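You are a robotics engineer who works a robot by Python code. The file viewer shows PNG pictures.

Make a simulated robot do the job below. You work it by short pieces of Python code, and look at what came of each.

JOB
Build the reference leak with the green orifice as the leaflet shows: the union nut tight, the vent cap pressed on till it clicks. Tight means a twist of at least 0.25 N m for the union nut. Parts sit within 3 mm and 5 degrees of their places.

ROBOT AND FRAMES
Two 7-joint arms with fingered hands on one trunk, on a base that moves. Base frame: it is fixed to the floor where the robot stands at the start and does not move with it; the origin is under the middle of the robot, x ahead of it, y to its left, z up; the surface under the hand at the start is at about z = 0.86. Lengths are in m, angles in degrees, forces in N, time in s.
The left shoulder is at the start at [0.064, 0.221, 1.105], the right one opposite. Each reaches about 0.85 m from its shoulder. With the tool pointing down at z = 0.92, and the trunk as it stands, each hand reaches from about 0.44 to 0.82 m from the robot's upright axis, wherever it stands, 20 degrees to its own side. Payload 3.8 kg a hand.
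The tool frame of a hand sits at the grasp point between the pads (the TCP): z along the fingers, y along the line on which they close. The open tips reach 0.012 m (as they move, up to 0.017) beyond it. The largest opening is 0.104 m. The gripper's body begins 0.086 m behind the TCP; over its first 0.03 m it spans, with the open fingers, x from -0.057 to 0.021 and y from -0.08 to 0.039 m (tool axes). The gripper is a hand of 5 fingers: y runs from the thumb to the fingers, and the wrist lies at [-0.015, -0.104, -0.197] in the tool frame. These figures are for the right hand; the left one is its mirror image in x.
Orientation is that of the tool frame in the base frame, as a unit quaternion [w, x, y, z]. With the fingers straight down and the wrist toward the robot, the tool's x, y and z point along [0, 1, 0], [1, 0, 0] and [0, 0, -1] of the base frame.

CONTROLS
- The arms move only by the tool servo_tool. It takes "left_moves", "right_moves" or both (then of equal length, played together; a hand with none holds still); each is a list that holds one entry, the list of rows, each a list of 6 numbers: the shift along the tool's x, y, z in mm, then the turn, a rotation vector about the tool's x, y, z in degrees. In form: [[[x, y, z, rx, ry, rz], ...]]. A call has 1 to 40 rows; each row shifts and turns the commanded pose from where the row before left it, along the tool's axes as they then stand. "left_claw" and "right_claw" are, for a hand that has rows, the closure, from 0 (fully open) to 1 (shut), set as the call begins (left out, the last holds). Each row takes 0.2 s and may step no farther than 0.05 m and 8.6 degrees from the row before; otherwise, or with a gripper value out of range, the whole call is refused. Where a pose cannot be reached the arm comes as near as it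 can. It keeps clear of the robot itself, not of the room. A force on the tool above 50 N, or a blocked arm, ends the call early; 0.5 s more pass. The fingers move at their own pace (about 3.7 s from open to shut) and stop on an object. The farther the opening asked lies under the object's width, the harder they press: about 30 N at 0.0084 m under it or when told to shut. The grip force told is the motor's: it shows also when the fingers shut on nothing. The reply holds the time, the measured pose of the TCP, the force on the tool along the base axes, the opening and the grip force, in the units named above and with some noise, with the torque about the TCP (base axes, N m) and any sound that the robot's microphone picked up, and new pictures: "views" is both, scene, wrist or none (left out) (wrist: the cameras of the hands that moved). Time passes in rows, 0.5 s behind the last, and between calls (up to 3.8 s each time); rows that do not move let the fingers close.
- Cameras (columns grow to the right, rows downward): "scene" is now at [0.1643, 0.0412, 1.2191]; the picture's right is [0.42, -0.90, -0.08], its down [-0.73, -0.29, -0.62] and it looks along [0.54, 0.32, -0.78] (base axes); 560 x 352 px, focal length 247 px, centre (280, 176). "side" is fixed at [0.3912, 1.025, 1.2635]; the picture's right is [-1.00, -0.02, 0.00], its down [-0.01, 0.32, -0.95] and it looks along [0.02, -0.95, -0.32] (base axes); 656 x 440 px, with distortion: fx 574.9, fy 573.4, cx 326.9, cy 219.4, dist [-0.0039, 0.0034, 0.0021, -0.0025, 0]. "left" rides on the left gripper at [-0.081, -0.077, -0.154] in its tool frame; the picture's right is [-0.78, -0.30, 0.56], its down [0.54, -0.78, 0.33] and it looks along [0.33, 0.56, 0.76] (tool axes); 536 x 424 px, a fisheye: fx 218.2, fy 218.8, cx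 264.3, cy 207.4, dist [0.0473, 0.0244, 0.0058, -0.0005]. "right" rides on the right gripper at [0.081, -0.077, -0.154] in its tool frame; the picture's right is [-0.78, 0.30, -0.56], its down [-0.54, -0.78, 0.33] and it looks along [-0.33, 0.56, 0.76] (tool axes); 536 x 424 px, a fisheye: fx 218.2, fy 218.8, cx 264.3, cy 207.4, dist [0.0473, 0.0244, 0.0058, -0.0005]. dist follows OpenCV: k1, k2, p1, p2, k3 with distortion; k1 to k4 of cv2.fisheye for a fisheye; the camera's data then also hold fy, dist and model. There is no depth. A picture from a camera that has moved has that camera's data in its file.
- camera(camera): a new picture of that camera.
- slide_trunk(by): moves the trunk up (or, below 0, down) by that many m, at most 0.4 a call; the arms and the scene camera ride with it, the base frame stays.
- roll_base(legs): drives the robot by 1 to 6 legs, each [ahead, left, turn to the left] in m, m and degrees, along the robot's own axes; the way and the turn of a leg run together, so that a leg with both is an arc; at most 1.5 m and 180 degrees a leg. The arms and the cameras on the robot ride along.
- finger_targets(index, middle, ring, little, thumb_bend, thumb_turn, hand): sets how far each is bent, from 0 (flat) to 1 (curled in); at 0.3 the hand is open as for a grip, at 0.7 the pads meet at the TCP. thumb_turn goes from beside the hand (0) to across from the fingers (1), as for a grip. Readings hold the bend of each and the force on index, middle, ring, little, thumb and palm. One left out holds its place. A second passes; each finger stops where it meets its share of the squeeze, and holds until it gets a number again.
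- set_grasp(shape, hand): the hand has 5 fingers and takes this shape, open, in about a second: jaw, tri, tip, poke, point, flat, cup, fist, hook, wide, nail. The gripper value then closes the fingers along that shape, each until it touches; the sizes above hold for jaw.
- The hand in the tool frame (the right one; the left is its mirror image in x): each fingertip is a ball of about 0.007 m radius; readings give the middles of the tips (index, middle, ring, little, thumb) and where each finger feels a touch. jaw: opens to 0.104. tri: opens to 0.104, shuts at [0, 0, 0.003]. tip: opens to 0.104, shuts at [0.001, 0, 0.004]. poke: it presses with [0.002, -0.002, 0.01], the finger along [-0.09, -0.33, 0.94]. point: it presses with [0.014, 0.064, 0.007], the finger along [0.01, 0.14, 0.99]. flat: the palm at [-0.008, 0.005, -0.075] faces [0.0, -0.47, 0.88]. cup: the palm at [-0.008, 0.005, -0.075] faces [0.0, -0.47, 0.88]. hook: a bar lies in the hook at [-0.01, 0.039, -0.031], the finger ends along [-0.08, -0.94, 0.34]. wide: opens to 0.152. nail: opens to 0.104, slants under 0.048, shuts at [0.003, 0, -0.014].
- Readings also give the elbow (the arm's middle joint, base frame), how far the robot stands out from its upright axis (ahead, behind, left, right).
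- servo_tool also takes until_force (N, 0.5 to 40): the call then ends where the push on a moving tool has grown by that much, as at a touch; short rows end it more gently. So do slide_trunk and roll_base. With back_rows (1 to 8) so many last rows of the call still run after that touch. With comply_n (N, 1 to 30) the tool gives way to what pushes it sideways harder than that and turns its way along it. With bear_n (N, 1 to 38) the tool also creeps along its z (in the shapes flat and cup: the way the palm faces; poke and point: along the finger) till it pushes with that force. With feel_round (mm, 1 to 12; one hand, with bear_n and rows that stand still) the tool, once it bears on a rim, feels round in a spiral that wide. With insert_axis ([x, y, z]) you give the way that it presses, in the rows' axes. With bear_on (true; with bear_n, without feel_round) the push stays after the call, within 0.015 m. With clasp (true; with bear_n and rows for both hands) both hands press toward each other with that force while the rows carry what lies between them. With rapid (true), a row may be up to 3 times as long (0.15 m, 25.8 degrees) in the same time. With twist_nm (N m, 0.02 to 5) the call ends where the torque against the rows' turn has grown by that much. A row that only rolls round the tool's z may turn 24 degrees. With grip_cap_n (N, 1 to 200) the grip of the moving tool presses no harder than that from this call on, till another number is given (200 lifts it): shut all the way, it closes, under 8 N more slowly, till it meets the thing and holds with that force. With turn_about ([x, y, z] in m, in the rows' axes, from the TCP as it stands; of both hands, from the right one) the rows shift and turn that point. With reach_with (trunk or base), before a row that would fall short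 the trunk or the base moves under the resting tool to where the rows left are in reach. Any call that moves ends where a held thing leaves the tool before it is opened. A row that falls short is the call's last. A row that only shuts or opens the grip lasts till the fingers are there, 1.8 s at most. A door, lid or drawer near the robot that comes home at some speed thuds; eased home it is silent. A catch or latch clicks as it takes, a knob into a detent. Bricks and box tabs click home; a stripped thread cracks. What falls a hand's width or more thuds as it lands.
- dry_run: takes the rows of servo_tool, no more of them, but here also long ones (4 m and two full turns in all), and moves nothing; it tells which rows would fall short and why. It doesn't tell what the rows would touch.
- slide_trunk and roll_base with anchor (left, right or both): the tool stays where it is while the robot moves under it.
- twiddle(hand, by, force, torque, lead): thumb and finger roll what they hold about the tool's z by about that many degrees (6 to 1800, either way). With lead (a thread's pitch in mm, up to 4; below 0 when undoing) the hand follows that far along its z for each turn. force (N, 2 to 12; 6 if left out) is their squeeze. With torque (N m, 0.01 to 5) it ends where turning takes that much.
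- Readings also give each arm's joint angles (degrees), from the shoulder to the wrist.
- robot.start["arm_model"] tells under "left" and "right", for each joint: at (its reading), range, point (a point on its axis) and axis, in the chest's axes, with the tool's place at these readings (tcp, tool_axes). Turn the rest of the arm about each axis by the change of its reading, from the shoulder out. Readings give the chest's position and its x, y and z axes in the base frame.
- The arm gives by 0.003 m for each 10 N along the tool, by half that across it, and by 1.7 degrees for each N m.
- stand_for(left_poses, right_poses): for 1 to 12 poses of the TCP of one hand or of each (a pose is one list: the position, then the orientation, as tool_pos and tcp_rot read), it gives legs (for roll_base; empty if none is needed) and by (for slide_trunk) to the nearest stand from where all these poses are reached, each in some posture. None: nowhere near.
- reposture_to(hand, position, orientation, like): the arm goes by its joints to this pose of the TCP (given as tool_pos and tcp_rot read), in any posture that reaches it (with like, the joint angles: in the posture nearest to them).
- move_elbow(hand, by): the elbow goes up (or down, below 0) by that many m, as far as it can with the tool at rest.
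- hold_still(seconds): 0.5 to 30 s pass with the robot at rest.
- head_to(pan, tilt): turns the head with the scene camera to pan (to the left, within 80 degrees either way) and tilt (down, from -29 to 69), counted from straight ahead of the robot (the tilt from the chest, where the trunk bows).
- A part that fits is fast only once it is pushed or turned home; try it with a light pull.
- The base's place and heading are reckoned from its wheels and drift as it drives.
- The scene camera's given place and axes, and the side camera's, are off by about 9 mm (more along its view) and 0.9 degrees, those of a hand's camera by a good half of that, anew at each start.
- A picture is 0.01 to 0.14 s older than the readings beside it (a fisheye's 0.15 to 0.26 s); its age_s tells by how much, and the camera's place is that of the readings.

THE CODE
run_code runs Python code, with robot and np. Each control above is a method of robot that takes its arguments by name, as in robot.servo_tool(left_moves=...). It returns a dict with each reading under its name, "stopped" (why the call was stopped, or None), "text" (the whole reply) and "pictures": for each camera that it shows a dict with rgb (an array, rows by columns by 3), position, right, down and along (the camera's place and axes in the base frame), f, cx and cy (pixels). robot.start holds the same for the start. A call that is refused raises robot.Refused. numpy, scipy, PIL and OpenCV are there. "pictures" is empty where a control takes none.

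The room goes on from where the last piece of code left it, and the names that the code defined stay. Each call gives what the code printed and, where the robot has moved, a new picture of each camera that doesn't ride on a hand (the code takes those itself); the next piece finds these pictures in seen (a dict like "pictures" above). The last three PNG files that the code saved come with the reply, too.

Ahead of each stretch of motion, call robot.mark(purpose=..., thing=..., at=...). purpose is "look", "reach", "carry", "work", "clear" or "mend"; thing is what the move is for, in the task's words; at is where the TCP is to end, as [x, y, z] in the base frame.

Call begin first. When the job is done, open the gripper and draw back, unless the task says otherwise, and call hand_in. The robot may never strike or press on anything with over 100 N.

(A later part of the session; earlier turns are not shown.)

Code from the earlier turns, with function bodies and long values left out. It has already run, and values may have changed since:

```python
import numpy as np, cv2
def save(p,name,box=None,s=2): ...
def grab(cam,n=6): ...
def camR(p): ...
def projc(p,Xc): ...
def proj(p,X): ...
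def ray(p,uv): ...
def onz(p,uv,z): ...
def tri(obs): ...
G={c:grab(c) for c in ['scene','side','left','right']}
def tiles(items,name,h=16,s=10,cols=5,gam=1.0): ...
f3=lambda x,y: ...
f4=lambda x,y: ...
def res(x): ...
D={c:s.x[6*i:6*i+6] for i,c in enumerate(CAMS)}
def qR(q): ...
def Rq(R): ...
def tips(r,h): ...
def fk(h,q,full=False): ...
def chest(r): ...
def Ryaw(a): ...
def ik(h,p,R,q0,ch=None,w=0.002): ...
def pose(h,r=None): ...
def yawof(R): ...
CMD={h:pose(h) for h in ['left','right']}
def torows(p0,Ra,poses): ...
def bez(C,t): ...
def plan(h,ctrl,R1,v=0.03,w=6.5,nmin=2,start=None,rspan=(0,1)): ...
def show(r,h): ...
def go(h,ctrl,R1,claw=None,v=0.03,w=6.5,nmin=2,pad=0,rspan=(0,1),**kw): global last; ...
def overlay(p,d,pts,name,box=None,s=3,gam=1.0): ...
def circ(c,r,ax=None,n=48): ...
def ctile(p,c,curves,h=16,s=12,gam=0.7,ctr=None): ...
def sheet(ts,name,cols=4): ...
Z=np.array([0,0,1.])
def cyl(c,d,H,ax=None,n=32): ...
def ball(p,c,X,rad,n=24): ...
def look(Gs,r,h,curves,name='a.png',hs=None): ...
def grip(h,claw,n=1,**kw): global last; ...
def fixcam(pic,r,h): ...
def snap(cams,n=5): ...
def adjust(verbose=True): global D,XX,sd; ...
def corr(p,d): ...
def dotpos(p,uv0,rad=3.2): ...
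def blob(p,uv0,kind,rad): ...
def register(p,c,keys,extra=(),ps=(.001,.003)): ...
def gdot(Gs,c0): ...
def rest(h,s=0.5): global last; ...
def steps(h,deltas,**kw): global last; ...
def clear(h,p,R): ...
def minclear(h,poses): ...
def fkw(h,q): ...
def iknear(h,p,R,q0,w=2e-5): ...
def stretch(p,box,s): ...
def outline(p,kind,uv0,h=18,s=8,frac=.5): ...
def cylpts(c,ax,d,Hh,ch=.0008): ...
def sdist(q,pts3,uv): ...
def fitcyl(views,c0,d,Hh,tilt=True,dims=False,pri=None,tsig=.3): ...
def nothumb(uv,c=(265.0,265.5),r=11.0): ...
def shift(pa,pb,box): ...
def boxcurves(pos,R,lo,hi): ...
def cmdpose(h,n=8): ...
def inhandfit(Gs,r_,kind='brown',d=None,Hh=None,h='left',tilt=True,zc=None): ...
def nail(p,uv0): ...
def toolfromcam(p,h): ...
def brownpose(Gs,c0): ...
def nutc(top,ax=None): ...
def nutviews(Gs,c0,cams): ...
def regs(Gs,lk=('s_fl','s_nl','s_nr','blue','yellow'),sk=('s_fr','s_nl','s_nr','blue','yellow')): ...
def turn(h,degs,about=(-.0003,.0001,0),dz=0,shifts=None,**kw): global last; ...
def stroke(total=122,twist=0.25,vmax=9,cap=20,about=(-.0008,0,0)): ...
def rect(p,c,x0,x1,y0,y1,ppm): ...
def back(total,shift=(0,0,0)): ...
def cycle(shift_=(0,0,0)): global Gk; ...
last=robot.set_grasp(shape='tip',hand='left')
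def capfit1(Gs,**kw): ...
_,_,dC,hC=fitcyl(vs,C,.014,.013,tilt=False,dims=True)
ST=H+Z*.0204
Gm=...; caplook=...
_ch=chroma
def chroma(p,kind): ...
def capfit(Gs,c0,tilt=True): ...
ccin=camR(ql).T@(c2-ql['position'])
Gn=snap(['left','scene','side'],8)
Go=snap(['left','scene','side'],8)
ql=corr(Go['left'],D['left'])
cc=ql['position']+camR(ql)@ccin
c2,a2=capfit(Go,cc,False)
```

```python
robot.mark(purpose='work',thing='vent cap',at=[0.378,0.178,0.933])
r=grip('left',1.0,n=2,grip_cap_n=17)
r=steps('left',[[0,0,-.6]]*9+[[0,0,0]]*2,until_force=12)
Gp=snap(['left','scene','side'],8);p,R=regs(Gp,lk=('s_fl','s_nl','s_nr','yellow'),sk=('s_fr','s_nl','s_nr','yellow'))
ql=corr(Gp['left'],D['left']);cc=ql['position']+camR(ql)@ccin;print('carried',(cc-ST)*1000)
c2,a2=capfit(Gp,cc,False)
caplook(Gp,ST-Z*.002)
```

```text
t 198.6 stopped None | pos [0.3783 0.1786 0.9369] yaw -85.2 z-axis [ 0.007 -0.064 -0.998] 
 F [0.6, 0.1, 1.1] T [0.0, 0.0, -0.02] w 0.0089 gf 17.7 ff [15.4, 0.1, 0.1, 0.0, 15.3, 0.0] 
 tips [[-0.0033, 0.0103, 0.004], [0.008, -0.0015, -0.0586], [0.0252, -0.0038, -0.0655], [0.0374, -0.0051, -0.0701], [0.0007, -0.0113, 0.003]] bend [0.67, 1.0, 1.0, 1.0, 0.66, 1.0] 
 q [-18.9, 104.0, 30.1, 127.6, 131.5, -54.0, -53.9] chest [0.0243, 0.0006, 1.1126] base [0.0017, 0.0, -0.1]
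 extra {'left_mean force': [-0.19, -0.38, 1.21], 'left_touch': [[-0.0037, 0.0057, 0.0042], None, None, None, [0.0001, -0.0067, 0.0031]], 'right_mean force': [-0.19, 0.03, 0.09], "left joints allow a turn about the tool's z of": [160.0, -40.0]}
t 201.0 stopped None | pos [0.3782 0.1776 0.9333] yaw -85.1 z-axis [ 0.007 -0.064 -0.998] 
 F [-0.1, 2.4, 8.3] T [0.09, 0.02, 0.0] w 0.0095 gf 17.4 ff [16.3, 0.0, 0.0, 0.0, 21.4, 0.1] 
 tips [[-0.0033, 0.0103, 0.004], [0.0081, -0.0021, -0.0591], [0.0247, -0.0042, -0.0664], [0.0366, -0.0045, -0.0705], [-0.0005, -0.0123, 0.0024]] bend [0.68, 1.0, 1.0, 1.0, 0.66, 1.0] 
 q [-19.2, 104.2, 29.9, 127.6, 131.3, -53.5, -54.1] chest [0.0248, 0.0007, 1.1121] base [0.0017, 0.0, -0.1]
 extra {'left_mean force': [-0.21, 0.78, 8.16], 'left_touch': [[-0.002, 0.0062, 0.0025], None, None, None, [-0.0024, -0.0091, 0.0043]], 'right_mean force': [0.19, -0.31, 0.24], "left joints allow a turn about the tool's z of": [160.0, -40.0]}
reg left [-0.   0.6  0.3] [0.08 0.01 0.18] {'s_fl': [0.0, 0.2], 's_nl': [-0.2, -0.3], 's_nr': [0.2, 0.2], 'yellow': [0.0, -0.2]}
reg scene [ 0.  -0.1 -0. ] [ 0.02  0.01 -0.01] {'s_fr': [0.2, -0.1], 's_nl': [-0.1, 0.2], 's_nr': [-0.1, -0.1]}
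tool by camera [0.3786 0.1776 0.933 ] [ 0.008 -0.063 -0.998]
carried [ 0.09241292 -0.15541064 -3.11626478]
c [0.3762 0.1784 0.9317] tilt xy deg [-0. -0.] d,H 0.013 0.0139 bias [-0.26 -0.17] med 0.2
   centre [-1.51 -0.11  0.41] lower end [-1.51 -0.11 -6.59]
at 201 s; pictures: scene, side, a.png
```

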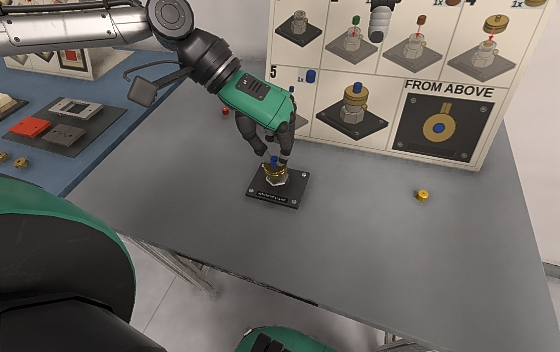

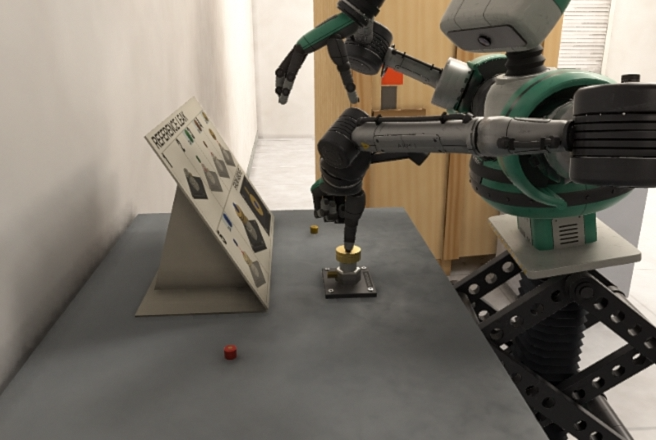

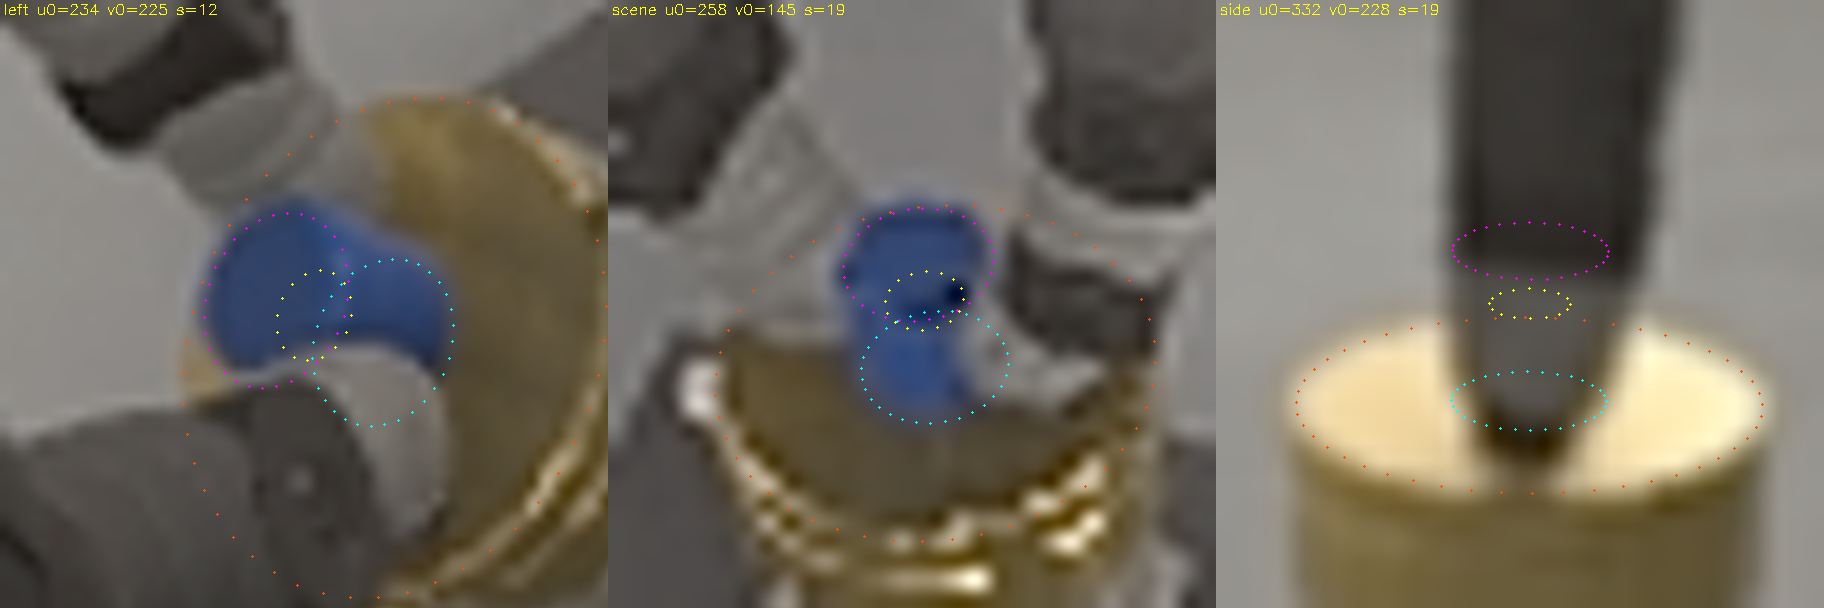

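```python
print([l for l in last['text'].split('\n') if 'sound' in l or 'click' in l or 'micro' in l])
r=steps('left',[[0,0,1.2],[0,0,1.2]]+[[0,0,0]]*2,left_claw=0.76)
Gq=snap(['left','scene','side'],8);p,R=regs(Gq,lk=('s_fl','s_nl','s_nr','yellow'),sk=('s_fr','s_nl','s_nr','yellow'))
c2,a2=capfit(Gq,ST,False);caplook(Gq,c2)
err=p-CMD['left'][0];print(err)
Rp=Ryaw(-85);it=np.array([-.0003,.0187,.0105])
tg=np.array([ST[0],ST[1],ST[2]+.0075+.004])-Rp@it-err;p0=CMD['left'][0]
rows,poses=plan('left',[[p0[0],p0[1],.959],[p0[0],p0[1],.962],[tg[0],tg[1],.960],tg],Rp,v=.008,rspan=(.3,1));print([p_.round(4).tolist() for p_,_ in poses])
```

```text
[]
t 202.3 stopped None | pos [0.3775 0.1772 0.9329] yaw -85.3 z-axis [ 0.005 -0.062 -0.998] 
 F [-0.1, -0.3, 0.0] T [0.03, 0.04, 0.02] w 0.026 gf 0.0 ff [0.0, 0.1, 0.1, 0.0, 0.4, 0.1] 
 tips [[-0.0014, 0.0187, 0.004], [0.0083, -0.0042, -0.0509], [0.0253, -0.0062, -0.0591], [0.0369, -0.008, -0.0661], [0.0004, -0.0232, 0.0036]] bend [0.6, 0.95, 0.98, 0.99, 0.58, 1.0] 
 q [-19.2, 104.0, 29.8, 127.8, 131.1, -53.5, -53.9] chest [0.0249, -0.0007, 1.1118] base [0.0017, 0.0, -0.1]
 extra {'left_mean force': [0.42, -0.27, 3.31], 'left_touch': [None, None, None, None, [0.0001, -0.0213, 0.009]], 'right_mean force': [0.16, 0.16, -0.08], "left joints allow a turn about the tool's z of": [160.0, -40.0]}
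reg left [-0.3  0.1  0.2] [ 0.09 -0.12 -0.04] {'s_fl': [0.1, 0.2], 's_nl': [-0.2, -0.2], 's_nr': [0.1, 0.1], 'yellow': [-0.0, -0.1]}
reg scene [ 0.1 -0.1  0. ] [0.02 0.01 0.  ] {'s_fr': [0.1, 0.0], 's_nl': [0.1, 0.0], 's_nr': [-0.2, -0.2]}
tool by camera [0.378  0.1768 0.9332] [ 0.006 -0.064 -0.998]
c [0.3771 0.1781 0.9312] tilt xy deg [-0. -0.] d,H 0.013 0.0139 bias [-0.23 -0.18] med 0.19
   centre [-0.61 -0.43 -0.08] lower end [-0.61 -0.43 -7.08]
[-7.35894527e-05 -1.64413763e-03 -5.88875711e-04]
[[0.3781, 0.1784, 0.9356], [0.3781, 0.1784, 0.941], [0.3781, 0.1788, 0.9482], [0.3779, 0.1808, 0.9551], [0.3774, 0.1866, 0.9589], [0.3769, 0.1937, 0.9583], [0.3765, 0.1982, 0.9556], [0.3765, 0.1988, 0.9539]]
at 202 s; pictures: scene, side, a.png
```

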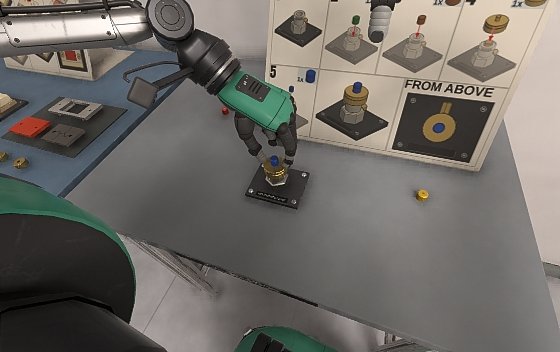

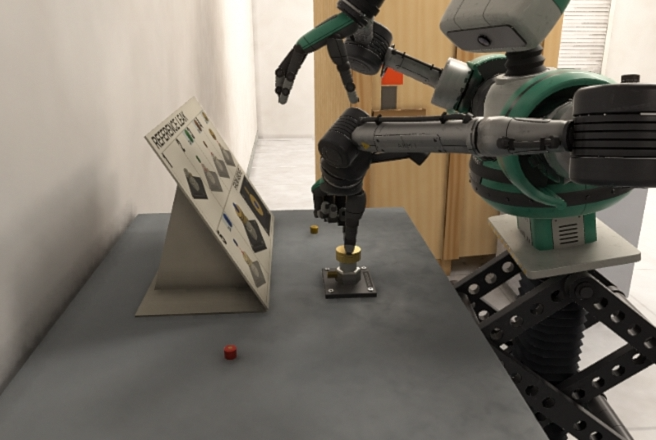

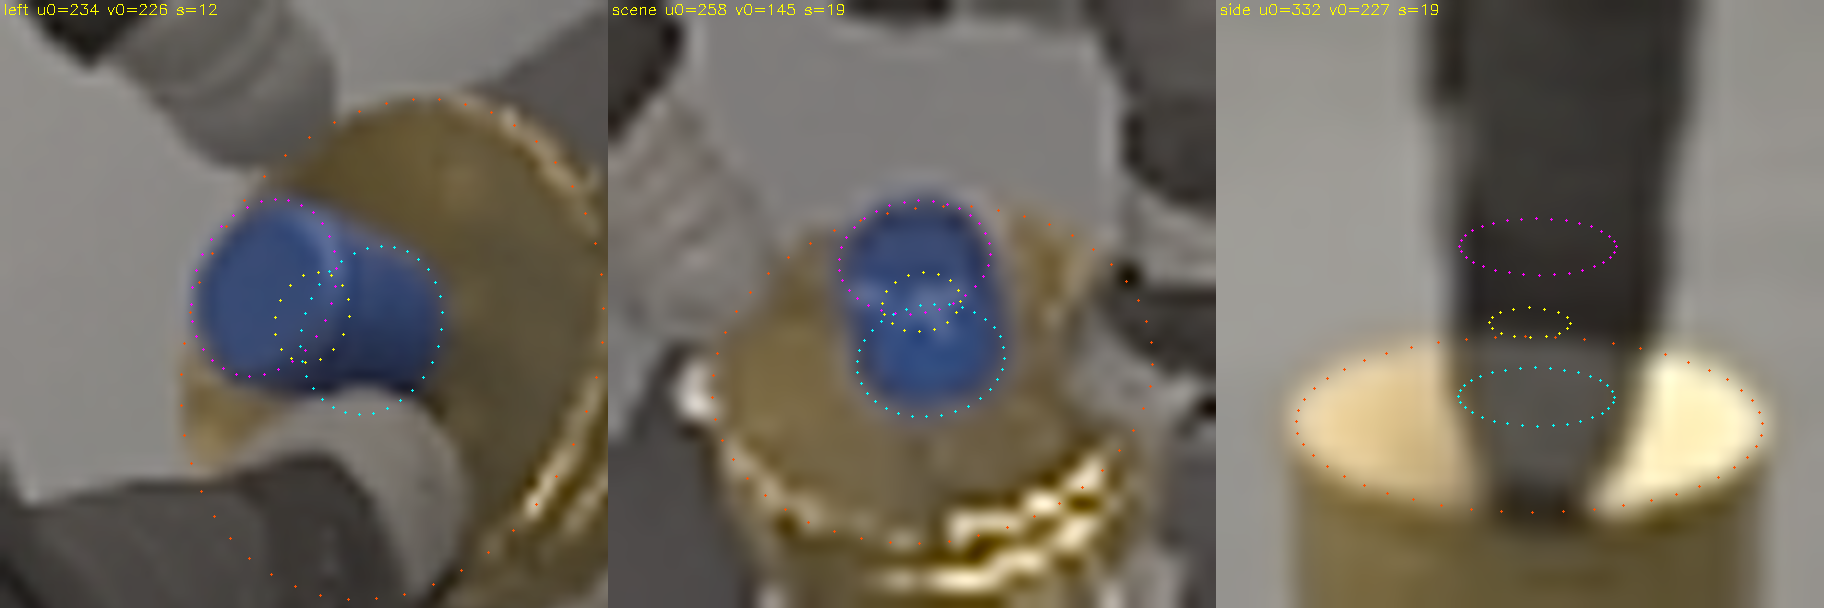

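```python
tg[1]-=.0008
robot.mark(purpose='work',thing='vent cap',at=[float(tg[0]),float(tg[1]),0.946])
r=go('left',[[p0[0],p0[1],.959],[p0[0],p0[1],.962],[tg[0],tg[1],.960],tg],Rp,v=.008,rspan=(.3,1),pad=2)
Gr=snap(['left','scene','side'],8);p,R=regs(Gr,lk=('s_fl','s_nl','s_nr','yellow'),sk=('s_fr','s_nl','s_nr','yellow'))
ib=p+R@np.array(r['left_fingertips'][0]);print('index ball - spigot',(ib-ST)*1000)
sheet([ctile(Gr[c],c,cyl(ST,.013,.0135)+[ball(Gr[c],c,ib,.006)],h=hh,s=640//(2*hh)) for c,hh in [('left',32),('scene',20),('side',20)]],'a.png',3)
```

```text
t 204.4 stopped None | pos [0.3765 0.1963 0.9527] yaw -85.2 z-axis [ 0.004 -0.002 -1.   ] 
 F [-1.0, 0.4, -0.2] T [0.01, 0.01, 0.02] w 0.0222 gf 0.1 ff [0.0, 0.1, 0.0, 0.1, 0.0, 0.0] 
 tips [[0.0004, 0.0192, 0.0037], [0.0084, -0.0041, -0.0466], [0.0255, -0.0067, -0.0544], [0.0365, -0.0076, -0.0613], [-0.0001, -0.0198, 0.0026]] bend [0.6, 0.93, 0.95, 0.96, 0.61, 1.0] 
 q [-14.4, 102.7, 30.1, 127.1, 129.7, -60.3, -51.0] chest [0.025, -0.0005, 1.1119] base [0.0017, 0.0, -0.1]
 extra {'left_mean force': [0.25, -0.12, -0.39], 'right_mean force': [0.01, -0.08, 0.55], "left joints allow a turn about the tool's z of": [150.0, -40.0]}
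reg left [ 0.3 -0.2 -0.4] [ 0.06 -0.   -0.01] {'s_fl': [0.0, 0.2], 's_nl': [-0.1, -0.2], 's_nr': [0.1, 0.1], 'yellow': [-0.0, -0.1]}
reg scene [ 0.  -0.1  0. ] [ 0.01  0.01 -0.  ] {'s_fr': [0.0, -0.1], 's_nl': [0.1, 0.0], 's_nr': [-0.1, -0.0]}
tool by camera [0.376  0.1962 0.9529] [ 0.004 -0.003 -1.   ]
index ball - spigot [ 0.29564994 -1.42734537 17.95724394]
at 204 s; pictures: scene, side, a.png
```

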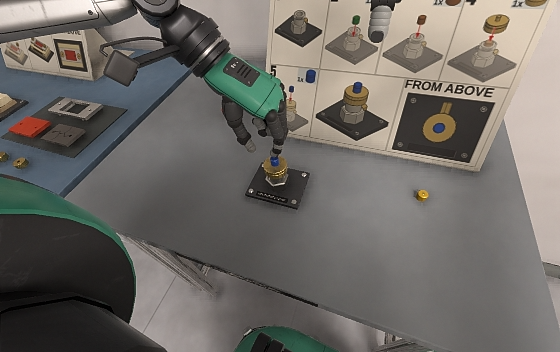

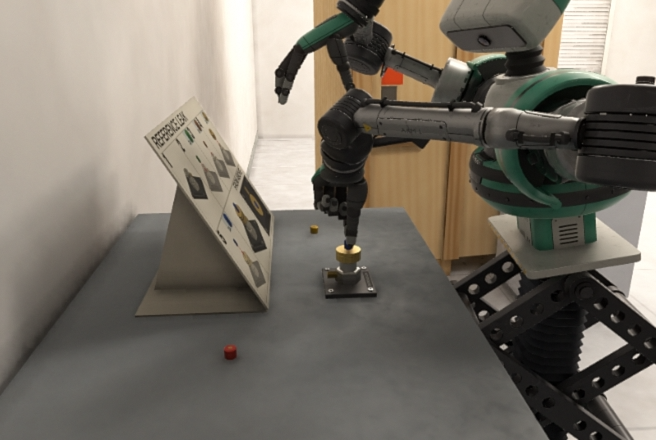

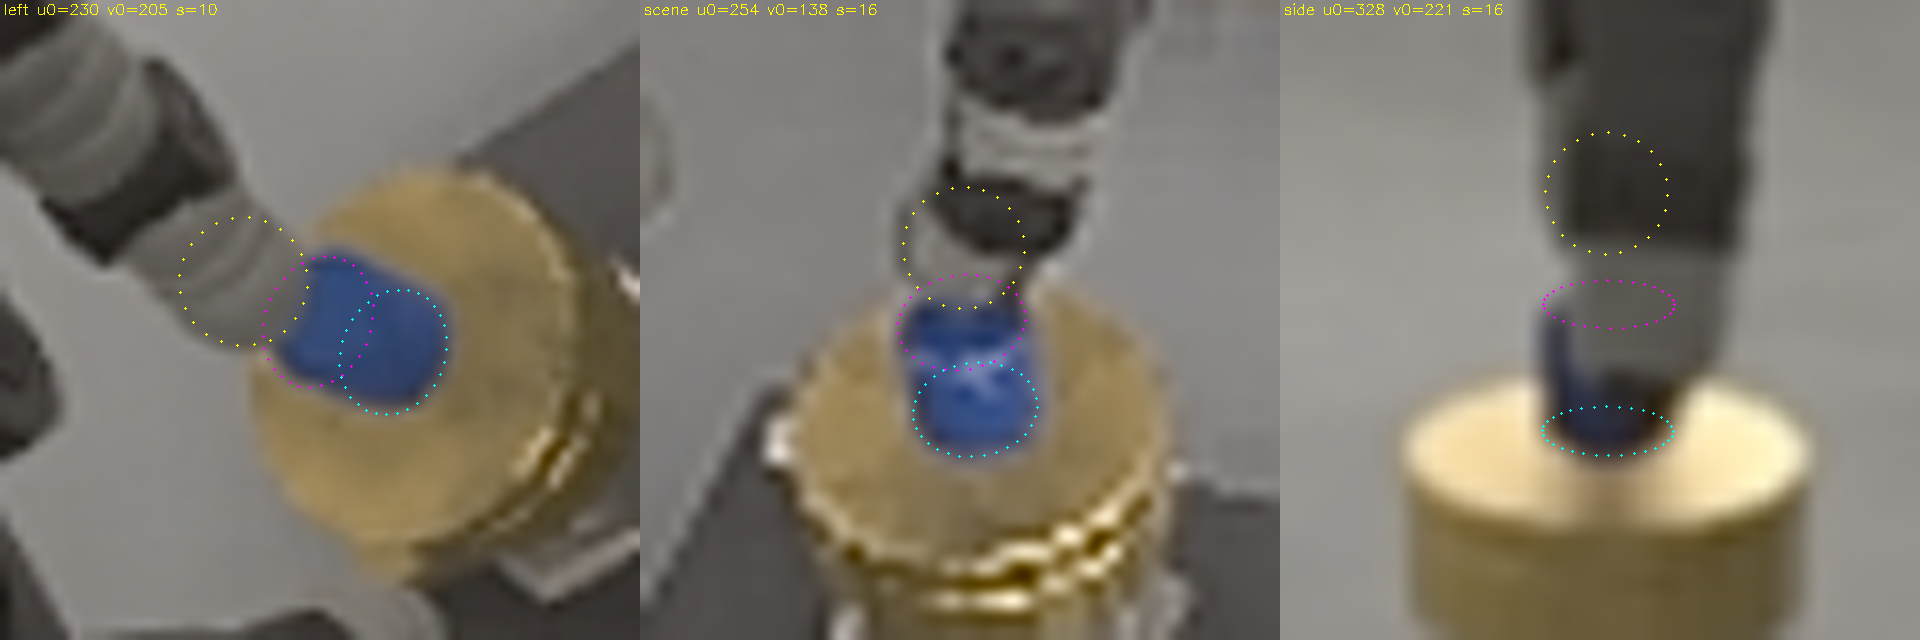

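```python
r=steps('left',[[-.2,.3,-1.5],[0,0,-1.5]]+[[0,0,-.9]]*14+[[0,0,0]]*2,until_force=18)
print([l for l in last['text'].split('\n') if 'sound' in l or 'click' in l or 'micro' in l])
Gs_=snap(['left','scene','side'],8);p,R=regs(Gs_,lk=('s_fl','s_nl','s_nr','yellow'),sk=('s_fr','s_nl','s_nr','yellow'))
ib=p+R@np.array(r['left_fingertips'][0]);print('index ball - spigot',(ib-ST)*1000)
sheet([ctile(Gs_[c],c,cyl(ST-Z*.002,.013,.0135)+[ball(Gs_[c],c,ib,.006)],h=hh,s=640//(2*hh)) for c,hh in [('left',32),('scene',20),('side',20)]],'a.png',3)
```

```text
t 208.1 stopped stopped in row 16 (left hand): the force on the tool changed by as much as was asked; the commanded pose now lies on the row's line, as far along as the tool got | pos [0.3764 0.1958 0.9486] yaw -85.2 z-axis [ 0.005 -0.018 -1.   ] 
 F [0.4, -0.4, 2.6] T [-0.09, -0.01, 0.0] w 0.0221 gf 0.1 ff [2.5, 0.0, 0.1, 0.0, 0.1, 0.0] 
 tips [[0.0006, 0.0202, 0.0038], [0.0084, -0.0041, -0.0466], [0.0255, -0.0067, -0.0544], [0.0365, -0.0076, -0.0613], [-0.0001, -0.0198, 0.0026]] bend [0.59, 0.93, 0.95, 0.96, 0.62, 1.0] 
 q [-14.9, 102.0, 29.6, 127.1, 129.4, -59.7, -51.7] chest [0.0247, -0.0007, 1.1118] base [0.0017, 0.0, -0.1]
 extra {'left_touch': [[-0.0033, 0.0217, 0.0129], None, None, None, None], "left joints allow a turn about the tool's z of": [160.0, -40.0], 'heard': 'snap', 'stopped in row 16 (left hand)': "the force on the tool changed by as much as was asked; the commanded pose now lies on the row's line, as far along as the tool got"}
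[]
reg left [0.3 0.5 0.8] [-0.02  0.   -0.06] {'s_fl': [0.1, 0.1], 's_nl': [-0.2, -0.2], 's_nr': [0.0, 0.1], 'yellow': [0.0, -0.1]}
reg scene [ 0.  -0.1  0. ] [ 0.02  0.   -0.  ] {'s_fr': [0.0, -0.1], 's_nl': [0.1, -0.0], 's_nr': [-0.1, 0.1]}
tool by camera [0.3767 0.1959 0.9476] [ 0.004 -0.018 -1.   ]
index ball - spigot [ 1.33141007 -2.77409423 12.8803395 ]
at 208 s; pictures: scene, side, a.png
```

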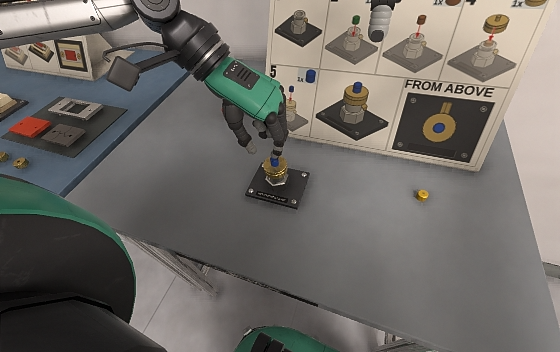

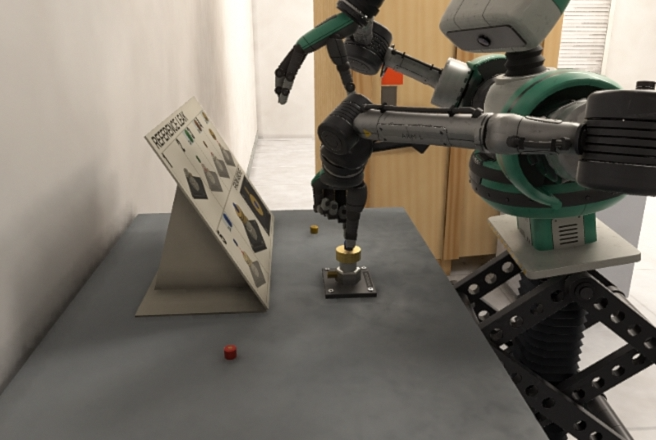

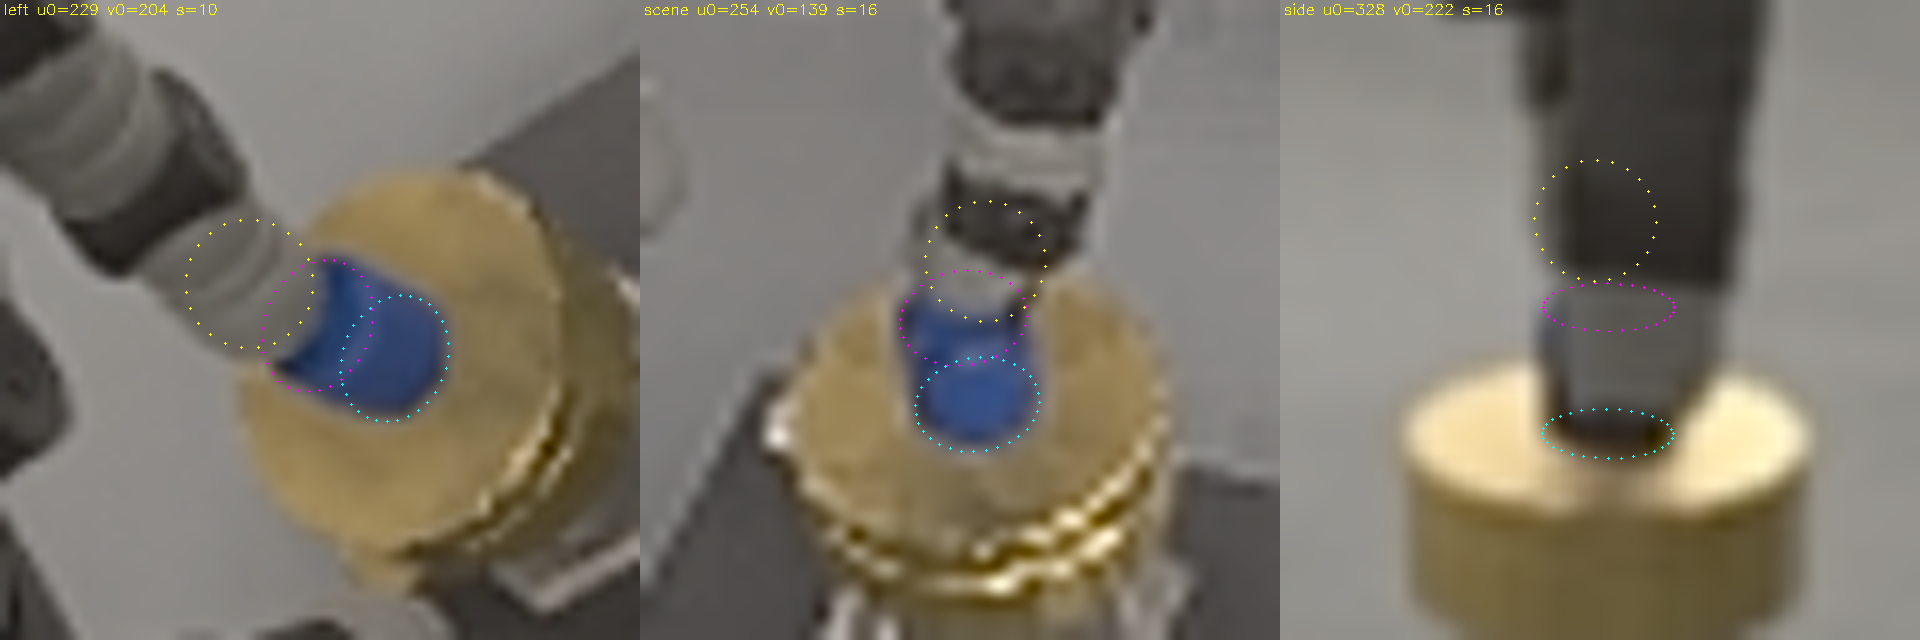

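```python
CMD['left']=(p,R);p0=p
tg=np.array([ST[0],ST[1],.9355])-Rp@np.array([-.0005,-.0008,0])
robot.mark(purpose='reach',thing='vent cap',at=[float(v) for v in tg])
ctrl=[[p0[0],p0[1],.960],[tg[0],tg[1],.960],[tg[0],tg[1],.957],tg]
print([p_.round(4).tolist() for p_,_ in plan('left',ctrl,Rp,v=.008)[1]])
r=go('left',ctrl,Rp,v=.008,pad=1)
Gt=snap(['left','scene','side'],8);p,R=regs(Gt,lk=('s_fl','s_nl','s_nr','yellow'),sk=('s_fr','s_nl','s_nr','yellow'))
c2,a2=capfit(Gt,ST-Z*.001,False);print(R.T@(c2-p)*1000);caplook(Gt,c2)
```

```text
[[0.3767, 0.1957, 0.9499], [0.3771, 0.192, 0.9553], [0.3777, 0.1846, 0.9572], [0.3782, 0.1791, 0.9522], [0.3783, 0.1779, 0.9445], [0.3783, 0.1778, 0.9377], [0.3783, 0.1778, 0.9355]]
t 209.7 stopped None | pos [0.3773 0.1775 0.9349] yaw -85.1 z-axis [-0.001  0.016 -1.   ] 
 F [0.0, -0.9, 0.8] T [-0.01, -0.01, 0.01] w 0.0225 gf 0.1 ff [0.0, 0.0, 0.0, 0.0, 0.1, 0.1] 
 tips [[0.0006, 0.0202, 0.0038], [0.0084, -0.0041, -0.0466], [0.0255, -0.0067, -0.0544], [0.0365, -0.0076, -0.0613], [-0.0001, -0.0198, 0.0026]] bend [0.59, 0.93, 0.95, 0.96, 0.62, 1.0] 
 q [-18.5, 108.0, 30.2, 128.0, 129.6, -53.9, -50.4] chest [0.025, -0.0005, 1.1119] base [0.0017, 0.0, -0.1]
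 extra {"left joints allow a turn about the tool's z of": [150.0, -40.0]}
reg left [-0.3  1.5 -0.4] [ 0.05 -0.09  0.03] {'s_fl': [0.2, 0.1], 's_nl': [-0.4, -0.1], 's_nr': [0.1, 0.1], 'yellow': [-0.1, -0.1]}
reg scene [ 0.  -0.1  0. ] [ 0.02  0.01 -0.  ] {'s_fr': [0.0, -0.1], 's_nl': [0.1, 0.0], 's_nr': [-0.0, -0.0]}
tool by camera [0.3783 0.1787 0.9351] [ 0.001  0.015 -1.   ]
c [0.3769 0.1782 0.9303] tilt xy deg [-0.  0.] d,H 0.013 0.0139 bias [-0.25 -0.11] med 0.18
   centre [-0.85 -0.34 -1.  ] lower end [-0.85 -0.34 -8.  ]
[-1.48595137  0.38958196  4.75082988]
at 210 s; pictures: scene, side, a.png
```

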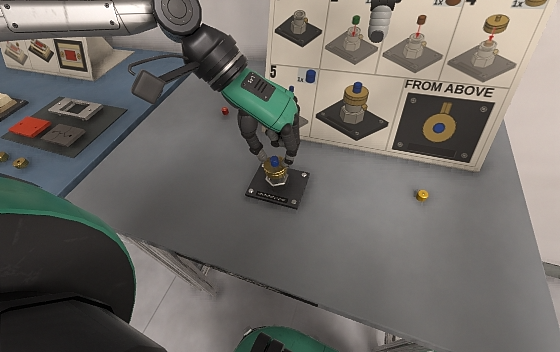

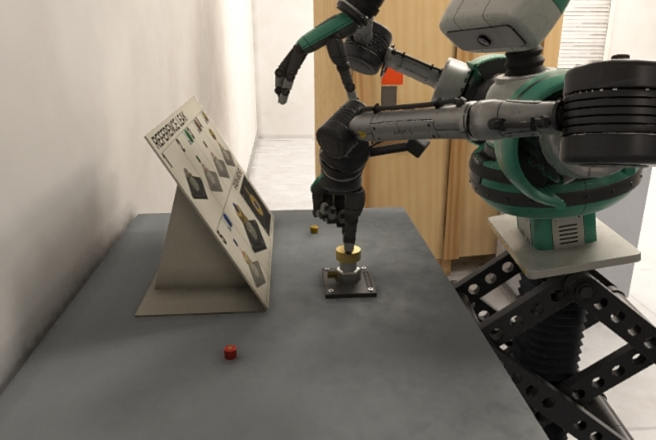

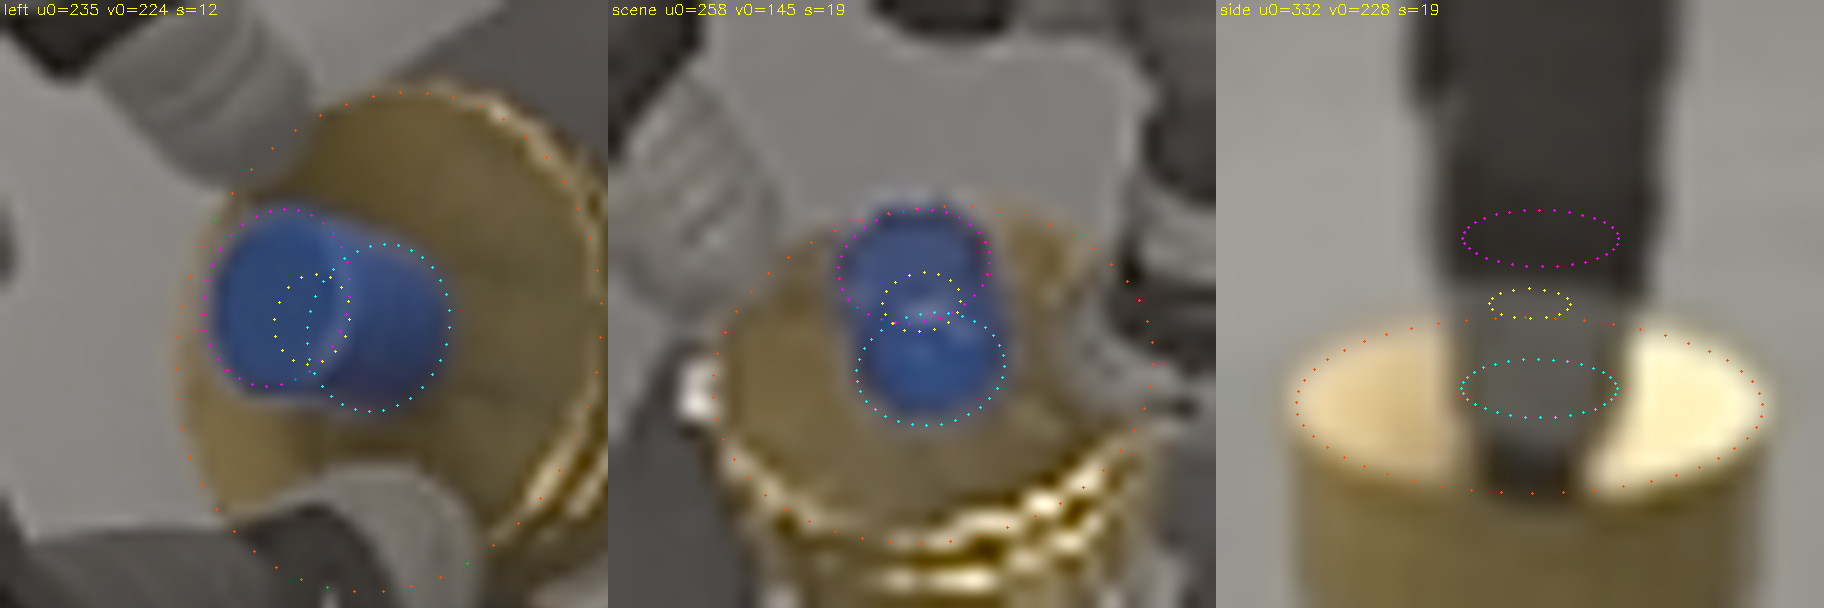

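```python
robot.mark(purpose='work',thing='vent cap',at=[float(tg[0]),float(tg[1]),0.936])
r=grip('left',1.0,grip_cap_n=6)
r=steps('left',[[0,0,.5]]*6+[[0,0,0]]*2,until_force=2)
Gu=snap(['left','scene','side'],8);p,R=regs(Gu,lk=('s_fl','s_nl','s_nr','yellow'),sk=('s_fr','s_nl','s_nr','yellow'))
c3,a3=capfit(Gu,ST-Z*.001,False);caplook(Gu,c2)
```

```text
t 211.2 stopped None | pos [0.3775 0.179  0.9353] yaw -85.2 z-axis [-0.001  0.012 -1.   ] 
 F [-0.9, -1.2, 0.7] T [-0.02, 0.01, -0.01] w 0.0066 gf 6.1 ff [9.3, 0.1, 0.1, 0.0, 5.7, 0.0] 
 tips [[-0.0009, 0.0121, 0.0056], [0.0084, -0.003, -0.0518], [0.0252, -0.0077, -0.0598], [0.0363, -0.0074, -0.0671], [0.0003, -0.0117, 0.0026]] bend [0.65, 0.96, 0.98, 1.0, 0.67, 1.0] 
 q [-18.4, 107.9, 30.2, 128.0, 129.7, -53.8, -50.4] chest [0.0248, -0.0008, 1.1119] base [0.0017, 0.0, -0.1]
 extra {'left_mean force': [0.18, -0.8, 0.5], 'left_touch': [[-0.0009, 0.007, 0.007], None, None, None, [0.0004, -0.0066, 0.003]], 'right_mean force': [-0.07, -0.11, 0.02], "left joints allow a turn about the tool's z of": [150.0, -40.0]}
t 212.8 stopped stopped in row 6 (left hand): the force on the tool changed by as much as was asked; the commanded pose now lies on the row's line, as far along as the tool got | pos [0.3777 0.1793 0.9336] yaw -85.1 z-axis [-0.003  0.012 -1.   ] 
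 F [0.2, -3.3, -1.0] T [0.01, 0.0, 0.01] w 0.0083 gf 5.8 ff [8.0, 0.0, 0.1, 0.0, 4.9, 0.1] 
 tips [[-0.0009, 0.0121, 0.0056], [0.0087, -0.002, -0.0581], [0.0248, -0.0045, -0.0664], [0.0376, -0.005, -0.0718], [0.0003, -0.0117, 0.0026]] bend [0.65, 1.0, 1.0, 1.0, 0.66, 1.0] 
 q [-18.3, 107.7, 30.1, 128.1, 129.6, -54.0, -50.3] chest [0.0252, -0.0009, 1.1119] base [0.0017, 0.0, -0.1]
 extra {'left_touch': [[-0.0006, 0.0081, 0.0034], None, None, None, [0.0002, -0.0066, 0.003]], "left joints allow a turn about the tool's z of": [150.0, -40.0], 'stopped in row 6 (left hand)': "the force on the tool changed by as much as was asked; the commanded pose now lies on the row's line, as far along as the tool got"}
reg left [-0.5  0.   0.5] [ 0.04 -0.05  0.05] {'s_fl': [0.0, 0.2], 's_nl': [-0.1, -0.6], 's_nr': [0.0, 0.2], 'yellow': [0.0, -0.1]}
reg scene [ 0.  -0.1  0. ] [ 0.02  0.01 -0.  ] {'s_fr': [0.0, -0.1], 's_nl': [0.1, 0.0], 's_nr': [-0.1, -0.1]}
tool by camera [0.3784 0.1788 0.9336] [-0.001  0.011 -1.   ]
c [0.3769 0.1786 0.9305] tilt xy deg [-0. -0.] d,H 0.013 0.0139 bias [-0.25 -0.12] med 0.21
   centre [-0.81  0.06 -0.8 ] lower end [-0.81  0.06 -7.8 ]
at 213 s; pictures: scene, side, a.png
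```

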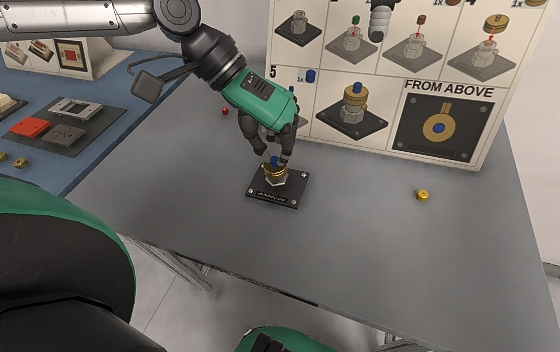

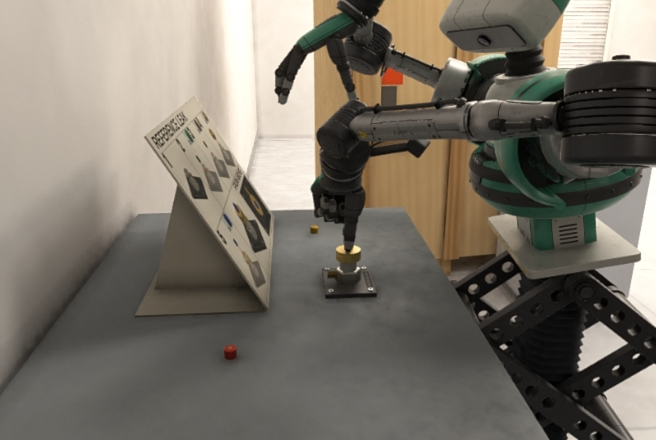

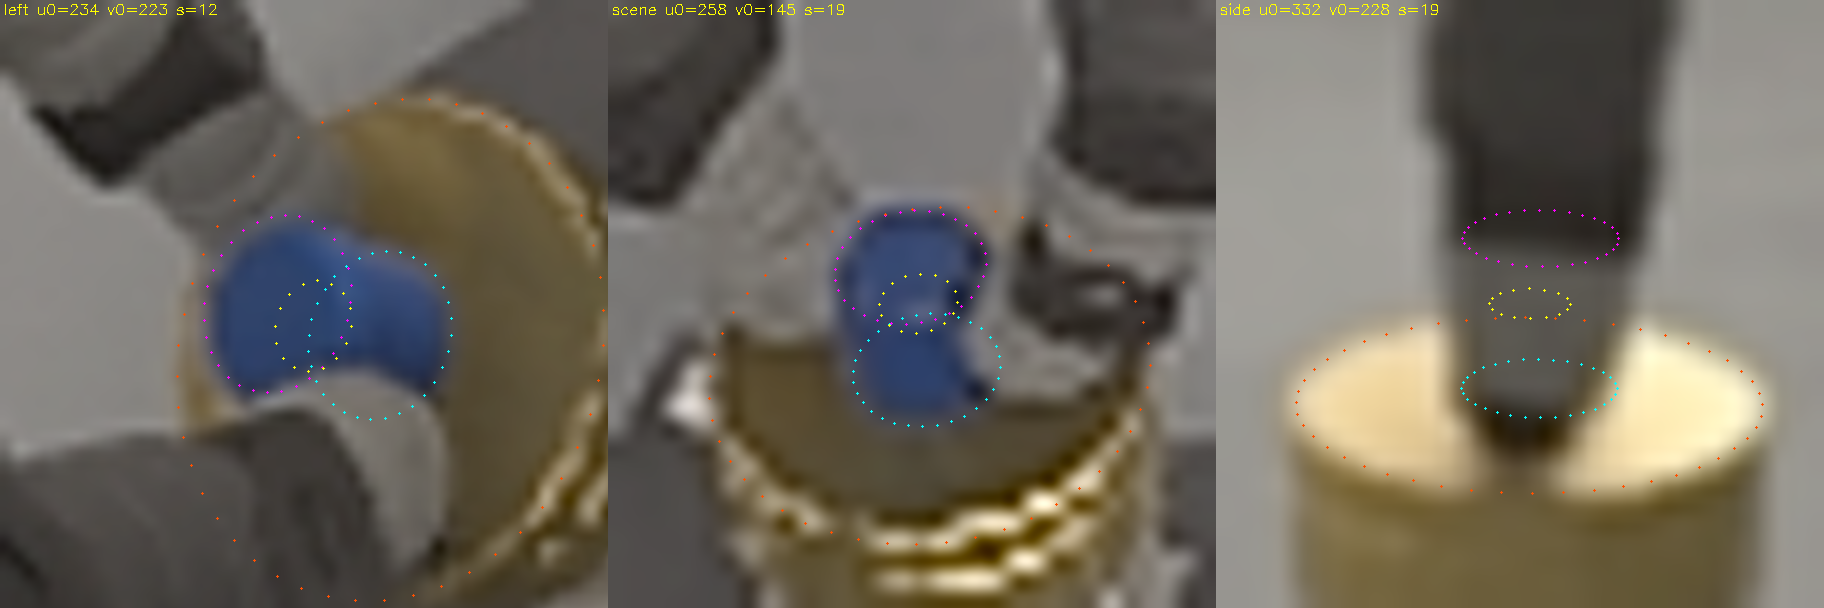

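```python
robot.mark(purpose='clear',thing='vent cap',at=[0.37,0.29,1.04])
r=grip('left',0.68)
CMD['left']=(p,R);p0=p
r=go('left',[[p0[0],p0[1],1.0],[p0[0],p0[1]+.02,1.03],[.37,.29,1.04]],Ryaw(-75),claw=0.0,v=.018,pad=2)
Gv=snap(['left','scene','side','right'],10)
regs(Gv,lk=('s_fl','s_nl','s_nr','yellow'),sk=('s_fr','s_nl','s_nr','yellow','red'))
register(Gv['right'],'right',['s_fl','s_fr','s_nl','s_nr','red','yellow'],ps=(.002,.004))
ts=[ctile(Gv[c],c,[circ(ST,1e-5,n=1)],h=20,s=12) for c in Gv]+[ctile(Gv[c],c,cyl(ST-Z*.002,.013,.014)+nutc(ST)[:2],h=20,s=12,ctr=ST) for c in Gv]
sheet(ts,'a.png',4)
for nm,box in [('leaflet',(150,110,270,310)),('red',(218,340,242,364)),('yellow',(304,219,324,239)),('plate',(318,284,382,302))]: print(nm,shift(G['side'],Gv['side'],box))
```

```text
t 214.5 stopped None | pos [0.3779 0.1795 0.9357] yaw -85.2 z-axis [-0.001  0.012 -1.   ] 
 F [0.1, -0.1, -0.3] T [0.01, -0.01, -0.02] w 0.0336 gf 0.1 ff [0.1, 0.0, 0.1, 0.1, 0.0, 0.0] 
 tips [[0.0, 0.024, 0.0046], [0.0089, -0.0041, -0.0482], [0.0244, -0.0073, -0.0573], [0.0371, -0.0079, -0.0622], [-0.0001, -0.0252, 0.0029]] bend [0.56, 0.93, 0.96, 0.96, 0.57, 1.0] 
 q [-18.2, 107.7, 30.1, 128.0, 129.6, -54.1, -50.3] chest [0.025, -0.0005, 1.1119] base [0.0017, 0.0, -0.1]
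 extra {'left_mean force': [-0.02, -0.65, -0.34], 'right_mean force': [0.0, -0.02, -0.11], "left joints allow a turn about the tool's z of": [150.0, -40.0]}
t 217.8 stopped None | pos [0.3687 0.289  1.0421] yaw -75.3 z-axis [-0.003  0.006 -1.   ] 
 F [-0.6, 0.0, -0.3] T [0.01, 0.01, 0.02] w 0.0987 gf 0.2 ff [0.0, 0.0, 0.1, 0.0, 0.1, 0.0] 
 tips [[-0.0005, 0.058, 0.002], [0.0089, -0.0041, -0.0482], [0.0246, -0.0066, -0.0558], [0.0371, -0.0079, -0.0622], [0.0, -0.0585, 0.0011]] bend [0.3, 0.93, 0.95, 0.96, 0.34, 0.98] 
 q [2.6, 85.2, 35.1, 119.2, 124.7, -88.2, -40.2] chest [0.025, -0.0005, 1.1119] base [0.0017, 0.0, -0.1]
 extra {'left_mean force': [-0.18, 0.33, 0.25], 'right_mean force': [0.39, -0.28, -0.13], "left joints allow a turn about the tool's z of": [140.0, -80.0]}
reg left [-0.1  0.4  0.6] [-0.08 -0.05 -0.01] {'s_fl': [0.0, 0.1], 's_nl': [-0.1, -0.3], 's_nr': [0.1, 0.3], 'yellow': [-0.0, -0.0]}
reg scene [ 0.  -0.1  0. ] [0.02 0.01 0.01] {'s_fr': [-0.0, -0.1], 's_nl': [0.1, 0.0], 's_nr': [-0.1, 0.0], 'red': [0.1, -0.1]}
tool by camera [0.3694 0.2893 1.0416] [-0.002  0.007 -1.   ]
reg right [-0.3 -0.5 -0.3] [ 0.03 -0.05  0.05] {'s_fl': [-0.1, 0.0], 's_fr': [0.1, 0.1], 's_nl': [-0.0, -0.0], 's_nr': [-0.0, -0.1], 'yellow': [-0.0, 0.0]}
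leaflet (array([ 0.01, -0.01], dtype=float32), 1.0)
red (array([ 0.09, -0.01], dtype=float32), 0.988)
yellow (array([ 0.05, -0.01], dtype=float32), 0.999)
plate (array([-0.  ,  0.02], dtype=float32), 0.999)
at 218 s; pictures: scene, side, a.png
```

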